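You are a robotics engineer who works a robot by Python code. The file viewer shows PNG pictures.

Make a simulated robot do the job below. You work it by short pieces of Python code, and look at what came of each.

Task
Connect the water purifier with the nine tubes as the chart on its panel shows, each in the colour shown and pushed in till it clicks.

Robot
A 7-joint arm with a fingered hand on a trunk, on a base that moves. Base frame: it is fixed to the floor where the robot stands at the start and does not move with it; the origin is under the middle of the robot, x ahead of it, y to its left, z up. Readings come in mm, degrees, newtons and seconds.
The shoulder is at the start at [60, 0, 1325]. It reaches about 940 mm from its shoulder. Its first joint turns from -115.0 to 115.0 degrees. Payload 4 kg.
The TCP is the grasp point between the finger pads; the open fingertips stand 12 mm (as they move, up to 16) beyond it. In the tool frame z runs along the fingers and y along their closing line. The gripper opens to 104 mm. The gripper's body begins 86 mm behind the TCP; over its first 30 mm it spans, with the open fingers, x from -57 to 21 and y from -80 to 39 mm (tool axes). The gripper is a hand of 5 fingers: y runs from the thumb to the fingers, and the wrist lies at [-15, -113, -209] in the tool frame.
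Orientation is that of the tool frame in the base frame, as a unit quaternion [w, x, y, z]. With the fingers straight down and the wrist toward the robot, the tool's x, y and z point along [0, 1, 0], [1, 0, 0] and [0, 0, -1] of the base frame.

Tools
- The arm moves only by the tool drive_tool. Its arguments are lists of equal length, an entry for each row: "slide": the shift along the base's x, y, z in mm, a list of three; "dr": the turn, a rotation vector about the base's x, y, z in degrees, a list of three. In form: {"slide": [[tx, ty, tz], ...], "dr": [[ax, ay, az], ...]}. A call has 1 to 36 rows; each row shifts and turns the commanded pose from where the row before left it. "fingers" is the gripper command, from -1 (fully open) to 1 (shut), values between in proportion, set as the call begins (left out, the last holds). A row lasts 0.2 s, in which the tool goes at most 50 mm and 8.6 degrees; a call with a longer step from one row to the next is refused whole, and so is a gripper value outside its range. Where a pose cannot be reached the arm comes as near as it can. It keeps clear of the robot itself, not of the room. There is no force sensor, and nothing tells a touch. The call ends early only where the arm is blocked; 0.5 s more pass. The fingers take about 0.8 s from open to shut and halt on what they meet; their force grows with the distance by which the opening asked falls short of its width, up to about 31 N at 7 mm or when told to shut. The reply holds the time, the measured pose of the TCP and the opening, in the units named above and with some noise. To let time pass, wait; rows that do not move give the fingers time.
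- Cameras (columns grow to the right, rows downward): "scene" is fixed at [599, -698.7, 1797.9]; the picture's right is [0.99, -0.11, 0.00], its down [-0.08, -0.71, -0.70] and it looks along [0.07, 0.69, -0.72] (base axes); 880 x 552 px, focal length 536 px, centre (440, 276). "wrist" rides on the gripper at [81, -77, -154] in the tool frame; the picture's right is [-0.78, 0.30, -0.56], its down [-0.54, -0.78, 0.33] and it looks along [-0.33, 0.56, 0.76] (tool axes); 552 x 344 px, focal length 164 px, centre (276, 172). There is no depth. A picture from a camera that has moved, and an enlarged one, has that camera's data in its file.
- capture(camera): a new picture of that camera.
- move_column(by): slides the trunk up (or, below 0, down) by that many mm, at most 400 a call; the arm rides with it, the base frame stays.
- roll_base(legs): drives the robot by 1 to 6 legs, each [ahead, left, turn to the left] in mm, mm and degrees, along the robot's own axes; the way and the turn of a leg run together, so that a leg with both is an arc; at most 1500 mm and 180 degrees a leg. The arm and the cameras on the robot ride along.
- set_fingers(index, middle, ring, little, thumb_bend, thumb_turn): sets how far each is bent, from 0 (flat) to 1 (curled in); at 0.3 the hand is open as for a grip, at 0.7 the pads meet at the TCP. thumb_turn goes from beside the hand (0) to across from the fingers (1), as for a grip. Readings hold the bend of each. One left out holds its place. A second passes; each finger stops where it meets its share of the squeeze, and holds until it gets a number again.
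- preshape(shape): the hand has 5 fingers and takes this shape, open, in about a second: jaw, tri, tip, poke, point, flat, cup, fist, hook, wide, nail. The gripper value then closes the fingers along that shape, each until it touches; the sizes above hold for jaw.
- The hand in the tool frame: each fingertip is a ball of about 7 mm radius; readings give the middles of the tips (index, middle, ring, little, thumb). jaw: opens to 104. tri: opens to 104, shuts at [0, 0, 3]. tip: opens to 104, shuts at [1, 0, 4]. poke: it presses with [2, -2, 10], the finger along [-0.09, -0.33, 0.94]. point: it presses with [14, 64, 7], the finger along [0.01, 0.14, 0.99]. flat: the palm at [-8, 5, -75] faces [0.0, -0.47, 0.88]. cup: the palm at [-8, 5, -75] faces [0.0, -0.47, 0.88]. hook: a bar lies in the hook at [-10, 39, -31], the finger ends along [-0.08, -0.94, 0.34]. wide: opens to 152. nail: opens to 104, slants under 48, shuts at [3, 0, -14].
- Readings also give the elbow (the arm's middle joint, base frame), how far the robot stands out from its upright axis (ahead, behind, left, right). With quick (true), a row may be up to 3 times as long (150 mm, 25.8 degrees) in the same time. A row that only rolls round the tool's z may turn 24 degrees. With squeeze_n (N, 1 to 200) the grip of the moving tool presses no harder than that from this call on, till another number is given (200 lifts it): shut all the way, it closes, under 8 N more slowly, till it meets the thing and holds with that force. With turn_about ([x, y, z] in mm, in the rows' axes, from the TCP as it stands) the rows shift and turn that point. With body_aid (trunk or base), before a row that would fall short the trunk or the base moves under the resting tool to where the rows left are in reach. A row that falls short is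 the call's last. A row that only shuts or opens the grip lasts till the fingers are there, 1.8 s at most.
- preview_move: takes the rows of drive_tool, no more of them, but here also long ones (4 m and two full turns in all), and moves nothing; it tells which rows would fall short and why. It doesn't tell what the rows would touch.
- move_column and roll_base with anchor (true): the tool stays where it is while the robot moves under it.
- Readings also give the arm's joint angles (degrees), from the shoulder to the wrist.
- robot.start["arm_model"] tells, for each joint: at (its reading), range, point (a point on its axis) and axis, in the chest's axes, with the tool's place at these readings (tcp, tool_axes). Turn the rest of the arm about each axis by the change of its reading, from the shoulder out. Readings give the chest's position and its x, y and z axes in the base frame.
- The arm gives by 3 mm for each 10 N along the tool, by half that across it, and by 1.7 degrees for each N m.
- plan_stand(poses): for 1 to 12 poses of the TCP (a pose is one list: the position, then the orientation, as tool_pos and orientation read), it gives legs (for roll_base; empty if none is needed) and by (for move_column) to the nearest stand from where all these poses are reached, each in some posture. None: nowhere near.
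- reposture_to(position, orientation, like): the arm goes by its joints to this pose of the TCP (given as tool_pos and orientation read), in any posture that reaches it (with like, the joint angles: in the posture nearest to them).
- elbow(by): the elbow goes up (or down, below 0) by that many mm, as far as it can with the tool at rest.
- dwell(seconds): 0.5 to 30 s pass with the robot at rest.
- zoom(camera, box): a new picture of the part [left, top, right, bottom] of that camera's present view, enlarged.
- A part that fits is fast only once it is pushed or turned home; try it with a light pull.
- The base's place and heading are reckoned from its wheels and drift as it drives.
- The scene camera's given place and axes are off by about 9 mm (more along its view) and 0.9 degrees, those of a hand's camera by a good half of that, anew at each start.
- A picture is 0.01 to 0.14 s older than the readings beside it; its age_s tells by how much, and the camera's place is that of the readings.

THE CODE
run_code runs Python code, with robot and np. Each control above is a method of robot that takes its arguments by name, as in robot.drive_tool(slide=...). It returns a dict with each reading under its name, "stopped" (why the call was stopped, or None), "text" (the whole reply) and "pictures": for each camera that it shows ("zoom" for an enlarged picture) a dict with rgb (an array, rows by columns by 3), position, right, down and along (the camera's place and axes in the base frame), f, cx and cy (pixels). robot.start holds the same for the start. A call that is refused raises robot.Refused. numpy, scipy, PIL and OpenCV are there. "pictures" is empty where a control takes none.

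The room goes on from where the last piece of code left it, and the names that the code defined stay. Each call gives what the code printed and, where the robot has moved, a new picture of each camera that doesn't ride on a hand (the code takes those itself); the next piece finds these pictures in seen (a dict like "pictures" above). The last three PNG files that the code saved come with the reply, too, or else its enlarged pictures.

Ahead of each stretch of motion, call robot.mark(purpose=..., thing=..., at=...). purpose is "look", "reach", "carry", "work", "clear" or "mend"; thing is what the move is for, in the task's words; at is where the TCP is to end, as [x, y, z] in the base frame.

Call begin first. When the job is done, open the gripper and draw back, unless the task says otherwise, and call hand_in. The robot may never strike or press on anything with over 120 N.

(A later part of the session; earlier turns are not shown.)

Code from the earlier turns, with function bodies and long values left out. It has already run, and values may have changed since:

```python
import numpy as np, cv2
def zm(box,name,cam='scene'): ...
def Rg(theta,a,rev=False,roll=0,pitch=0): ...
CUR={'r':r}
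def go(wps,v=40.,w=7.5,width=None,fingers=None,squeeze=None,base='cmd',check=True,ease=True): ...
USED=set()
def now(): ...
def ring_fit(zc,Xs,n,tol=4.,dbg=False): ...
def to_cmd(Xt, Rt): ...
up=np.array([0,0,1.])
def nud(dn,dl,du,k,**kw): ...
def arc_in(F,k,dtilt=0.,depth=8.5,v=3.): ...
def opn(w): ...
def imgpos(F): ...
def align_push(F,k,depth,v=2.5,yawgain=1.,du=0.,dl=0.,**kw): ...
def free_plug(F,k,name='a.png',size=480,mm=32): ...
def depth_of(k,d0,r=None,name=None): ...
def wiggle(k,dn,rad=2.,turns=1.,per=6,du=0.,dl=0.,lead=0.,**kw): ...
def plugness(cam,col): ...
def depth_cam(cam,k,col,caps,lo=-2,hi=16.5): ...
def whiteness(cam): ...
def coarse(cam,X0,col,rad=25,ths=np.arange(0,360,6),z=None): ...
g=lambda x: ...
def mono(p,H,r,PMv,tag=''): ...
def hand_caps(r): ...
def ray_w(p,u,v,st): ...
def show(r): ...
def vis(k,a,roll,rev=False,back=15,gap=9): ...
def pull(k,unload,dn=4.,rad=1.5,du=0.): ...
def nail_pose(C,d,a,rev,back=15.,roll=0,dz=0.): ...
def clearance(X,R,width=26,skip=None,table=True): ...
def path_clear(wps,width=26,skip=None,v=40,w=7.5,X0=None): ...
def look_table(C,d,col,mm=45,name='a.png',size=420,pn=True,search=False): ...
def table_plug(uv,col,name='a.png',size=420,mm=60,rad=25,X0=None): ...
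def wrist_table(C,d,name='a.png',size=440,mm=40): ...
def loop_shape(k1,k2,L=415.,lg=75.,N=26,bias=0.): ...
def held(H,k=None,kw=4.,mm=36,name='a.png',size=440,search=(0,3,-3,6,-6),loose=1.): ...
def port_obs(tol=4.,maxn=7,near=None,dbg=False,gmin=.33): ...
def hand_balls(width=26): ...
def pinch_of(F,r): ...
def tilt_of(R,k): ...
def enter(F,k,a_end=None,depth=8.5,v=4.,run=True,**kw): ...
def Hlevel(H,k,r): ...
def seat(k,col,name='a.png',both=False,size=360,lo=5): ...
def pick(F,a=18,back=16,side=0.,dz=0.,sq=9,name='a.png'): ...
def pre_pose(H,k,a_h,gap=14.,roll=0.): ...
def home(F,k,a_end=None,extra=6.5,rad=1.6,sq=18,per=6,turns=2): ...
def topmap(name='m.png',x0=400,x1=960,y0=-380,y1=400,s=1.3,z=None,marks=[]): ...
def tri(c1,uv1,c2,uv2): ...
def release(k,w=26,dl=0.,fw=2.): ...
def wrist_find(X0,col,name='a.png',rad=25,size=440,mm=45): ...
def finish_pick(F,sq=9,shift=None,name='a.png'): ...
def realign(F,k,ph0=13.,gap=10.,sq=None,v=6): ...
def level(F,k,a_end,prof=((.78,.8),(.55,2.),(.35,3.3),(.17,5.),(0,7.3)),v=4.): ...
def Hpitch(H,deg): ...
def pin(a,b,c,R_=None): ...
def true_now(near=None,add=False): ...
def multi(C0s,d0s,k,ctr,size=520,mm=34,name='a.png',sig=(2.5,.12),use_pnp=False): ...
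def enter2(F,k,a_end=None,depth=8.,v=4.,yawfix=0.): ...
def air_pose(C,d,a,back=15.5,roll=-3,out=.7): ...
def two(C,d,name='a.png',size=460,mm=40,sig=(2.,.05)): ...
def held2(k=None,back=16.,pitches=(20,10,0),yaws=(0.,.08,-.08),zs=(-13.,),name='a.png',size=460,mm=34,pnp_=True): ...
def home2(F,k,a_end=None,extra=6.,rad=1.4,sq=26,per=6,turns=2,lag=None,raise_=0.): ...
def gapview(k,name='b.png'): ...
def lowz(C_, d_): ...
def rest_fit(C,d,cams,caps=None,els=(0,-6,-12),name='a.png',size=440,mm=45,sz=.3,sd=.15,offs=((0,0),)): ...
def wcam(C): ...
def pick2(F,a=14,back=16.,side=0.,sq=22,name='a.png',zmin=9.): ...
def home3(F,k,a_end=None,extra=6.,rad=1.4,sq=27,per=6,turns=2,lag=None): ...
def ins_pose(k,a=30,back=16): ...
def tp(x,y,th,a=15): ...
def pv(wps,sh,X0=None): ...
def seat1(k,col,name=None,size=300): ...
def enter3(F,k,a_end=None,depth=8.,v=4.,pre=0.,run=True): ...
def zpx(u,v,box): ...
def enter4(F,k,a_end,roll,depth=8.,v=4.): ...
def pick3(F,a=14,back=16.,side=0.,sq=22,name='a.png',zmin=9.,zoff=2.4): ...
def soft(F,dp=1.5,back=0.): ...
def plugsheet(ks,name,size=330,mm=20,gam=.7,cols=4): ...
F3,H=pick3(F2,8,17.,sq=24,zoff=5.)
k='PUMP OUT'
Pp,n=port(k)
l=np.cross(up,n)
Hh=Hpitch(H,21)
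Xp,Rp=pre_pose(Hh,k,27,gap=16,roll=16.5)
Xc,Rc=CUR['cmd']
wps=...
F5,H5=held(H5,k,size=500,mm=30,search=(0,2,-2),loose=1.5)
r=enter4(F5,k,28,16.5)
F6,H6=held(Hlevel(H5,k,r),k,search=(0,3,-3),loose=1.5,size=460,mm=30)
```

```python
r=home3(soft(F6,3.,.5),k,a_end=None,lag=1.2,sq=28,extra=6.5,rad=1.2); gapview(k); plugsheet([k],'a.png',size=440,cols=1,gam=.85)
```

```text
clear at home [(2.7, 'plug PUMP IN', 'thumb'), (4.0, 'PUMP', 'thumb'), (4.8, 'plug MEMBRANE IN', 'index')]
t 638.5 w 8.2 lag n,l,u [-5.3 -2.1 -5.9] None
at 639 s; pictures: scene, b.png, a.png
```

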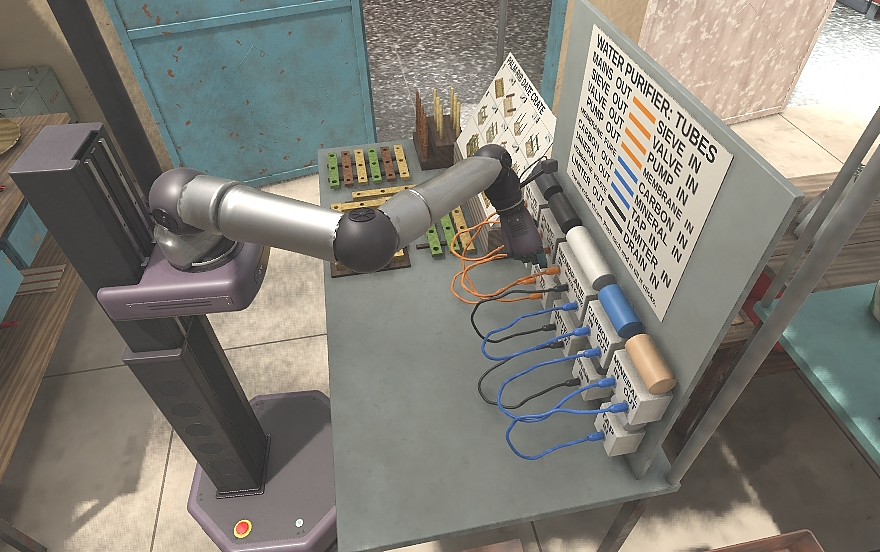

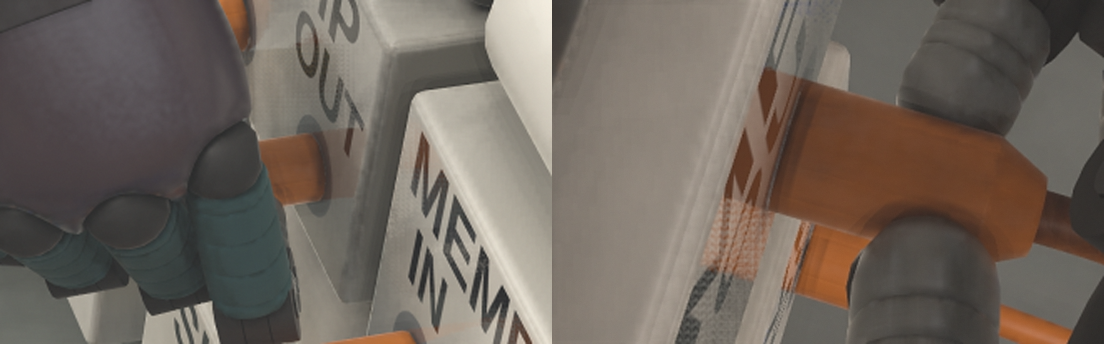

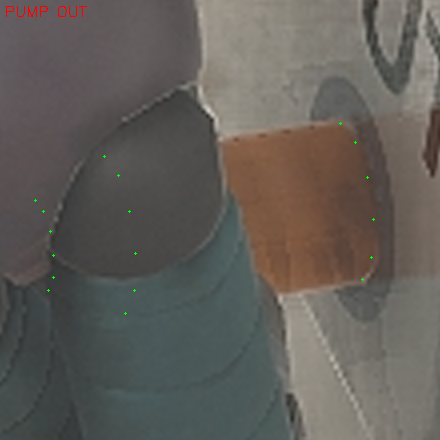

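```python
r=pull(k,6.3,5.,rad=.8,du=.3); gapview(k); plugsheet([k],'a.png',size=440,cols=1,gam=.85)
```

```text
t 640.2 w 6.8 lag n,l,u [ 4.1 -0.1 -5.7] None
at 640 s; pictures: scene, b.png, a.png
```

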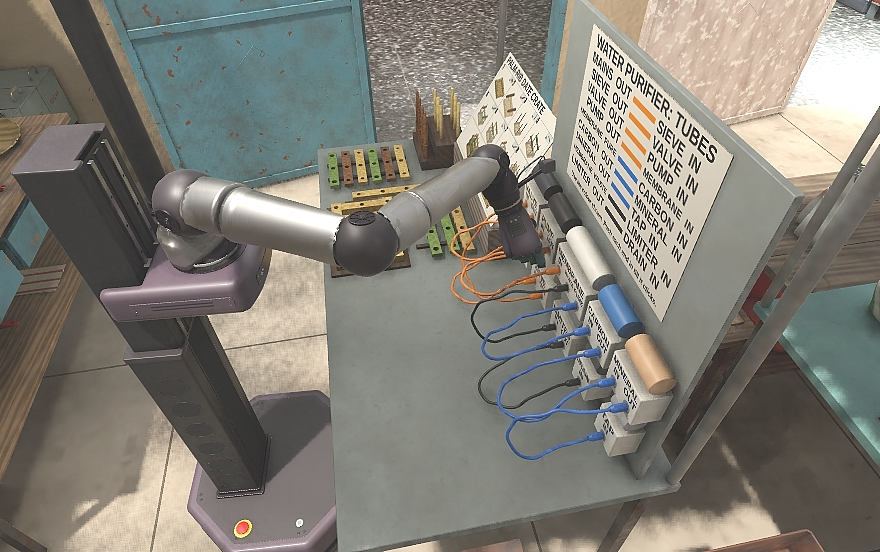

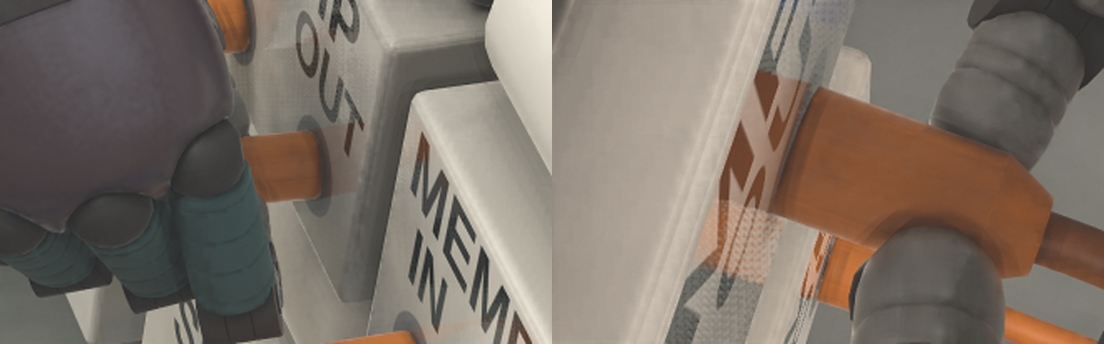

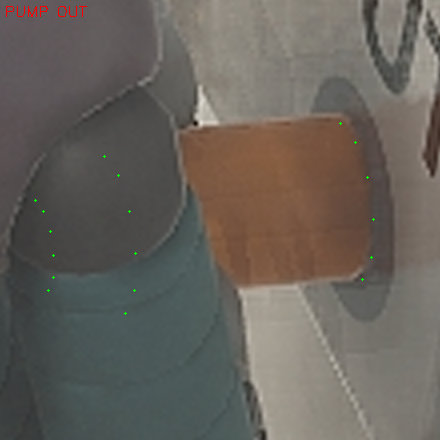

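```python
USED.add(k)
w0=release(k,20,dl=0,fw=4.5); Xc,Rc=CUR['cmd']
Xe=np.array([670,120,1140.]); Re=Rg(4.5,25,False,6)
robot.mark(purpose='clear',thing='hand away from the tubes',at=Xe.tolist())
go([(w0[0]-7*l,Rc),(Xc-42*n+68*up-10*l,Rc)],v=30)
go([(Xe,Re)],v=38,fingers=-1)
plugsheet(['MAINS OUT','SIEVE IN','SIEVE OUT','VALVE IN','VALVE OUT','PUMP IN','PUMP OUT','MEMBRANE IN'],'a.png',size=340,cols=4,gam=.95)
plugsheet(['MEMBRANE PURE','CARBON IN','CARBON OUT','MINERAL IN','MINERAL OUT','TAP IN','MEMBRANE WASTE','LIMITER IN','LIMITER OUT','DRAIN IN'],'b.png',size=340,cols=4,gam=.8)
zm([420,20,780,480],'c.png');
```

```text
t 641.9 pos [ 887.1  124.9 1001.3] w 20.7 q [28, 86, 82, 75, 63, -84, -30]  
   err [-0.1 -0.1 -6.1] [-0.29 -0.32  0.79] 1 rows
t 643.4 pos [ 846.9  108.7 1070.7] w 20.7 q [35, 81, 88, 85, 68, -90, -29]  
   err [ 0.8 -3.1 -4.7] [-0.29 -0.32  0.79] 5 rows
t 645.4 pos [ 670.   118.1 1133.4] w 99.1 q [45, 59, 90, 117, 86, -98, -15]  
   err [ 0.  -1.9 -6.6] [0.26 0.07 0.66] 7 rows
at 645 s; pictures: scene, a.png, b.png, c.png
```

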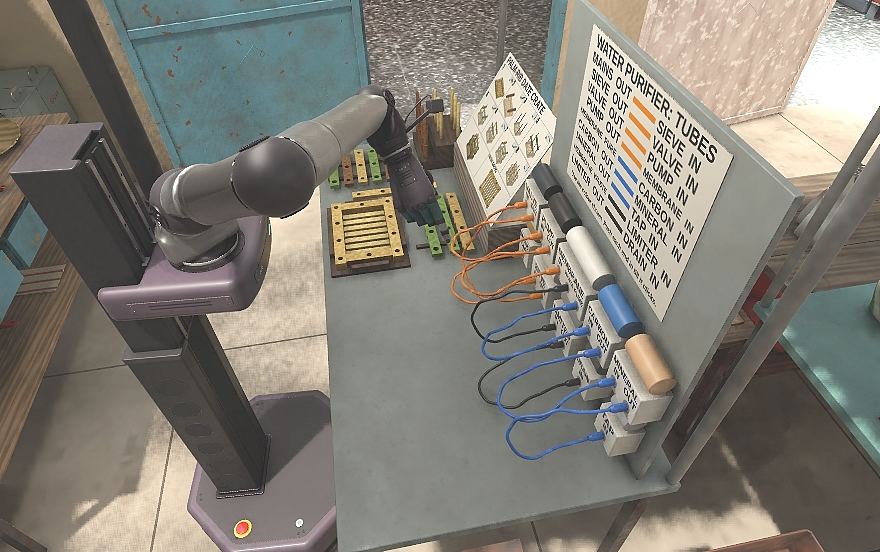

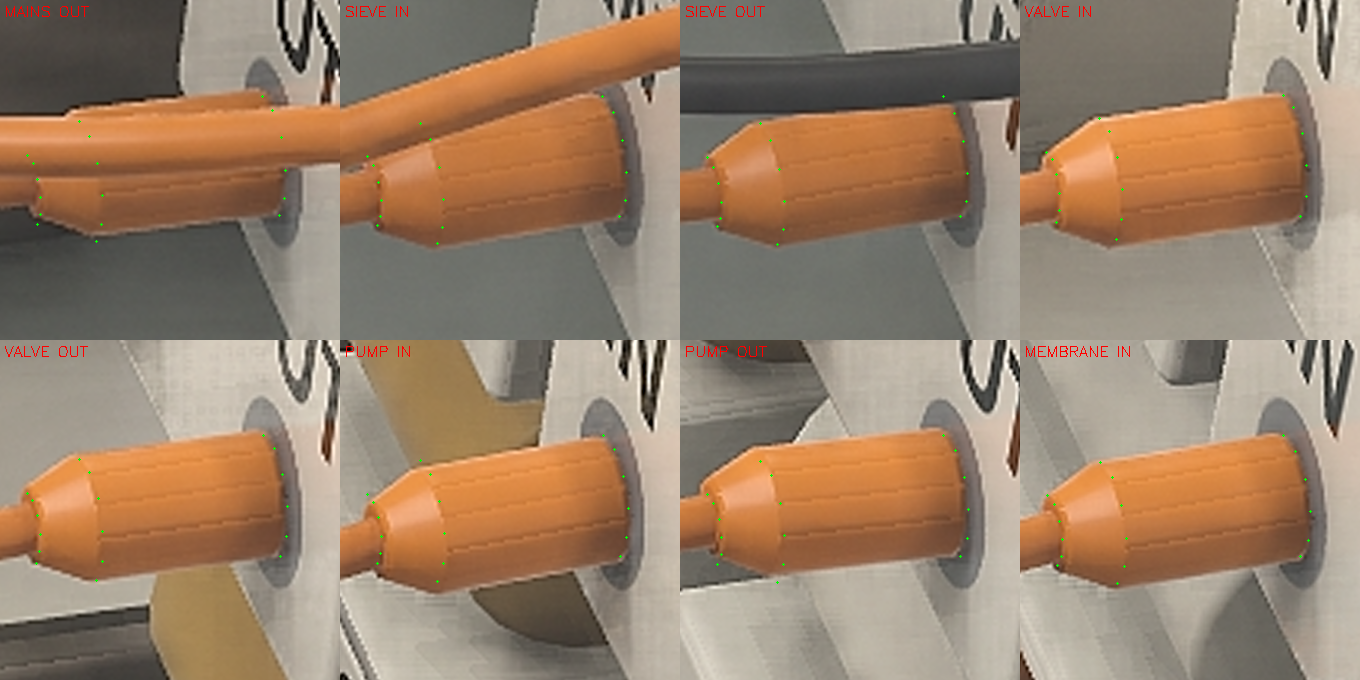

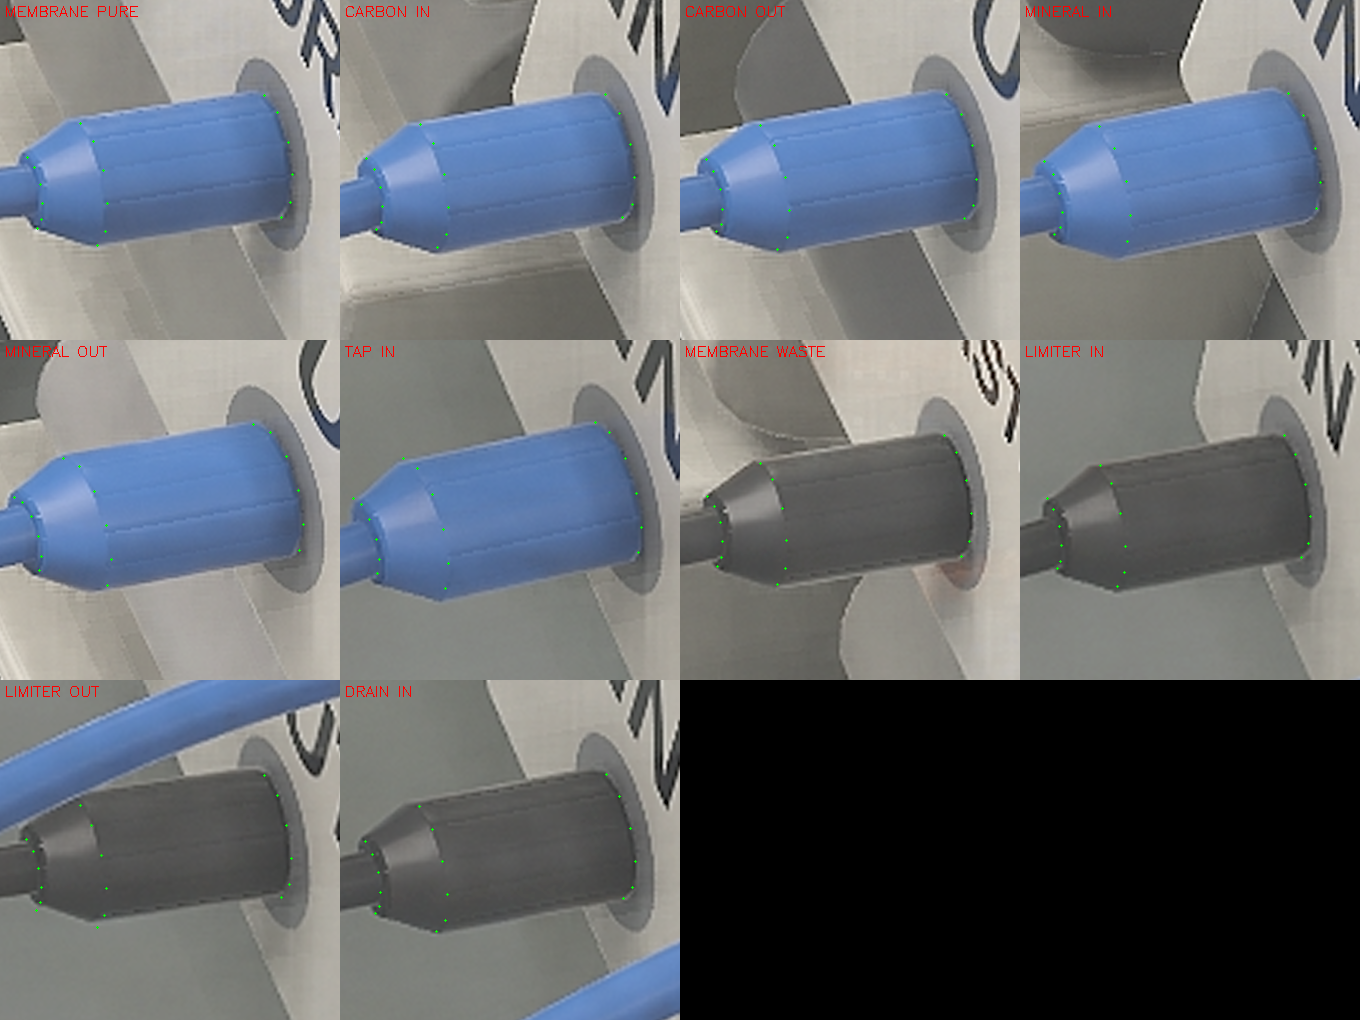

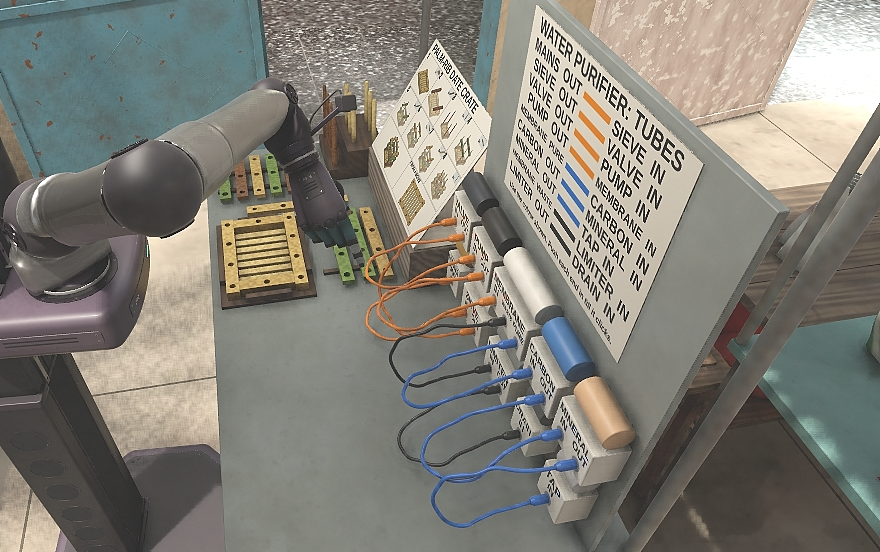

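Request:
hand_in()

```text
Handed in.
```

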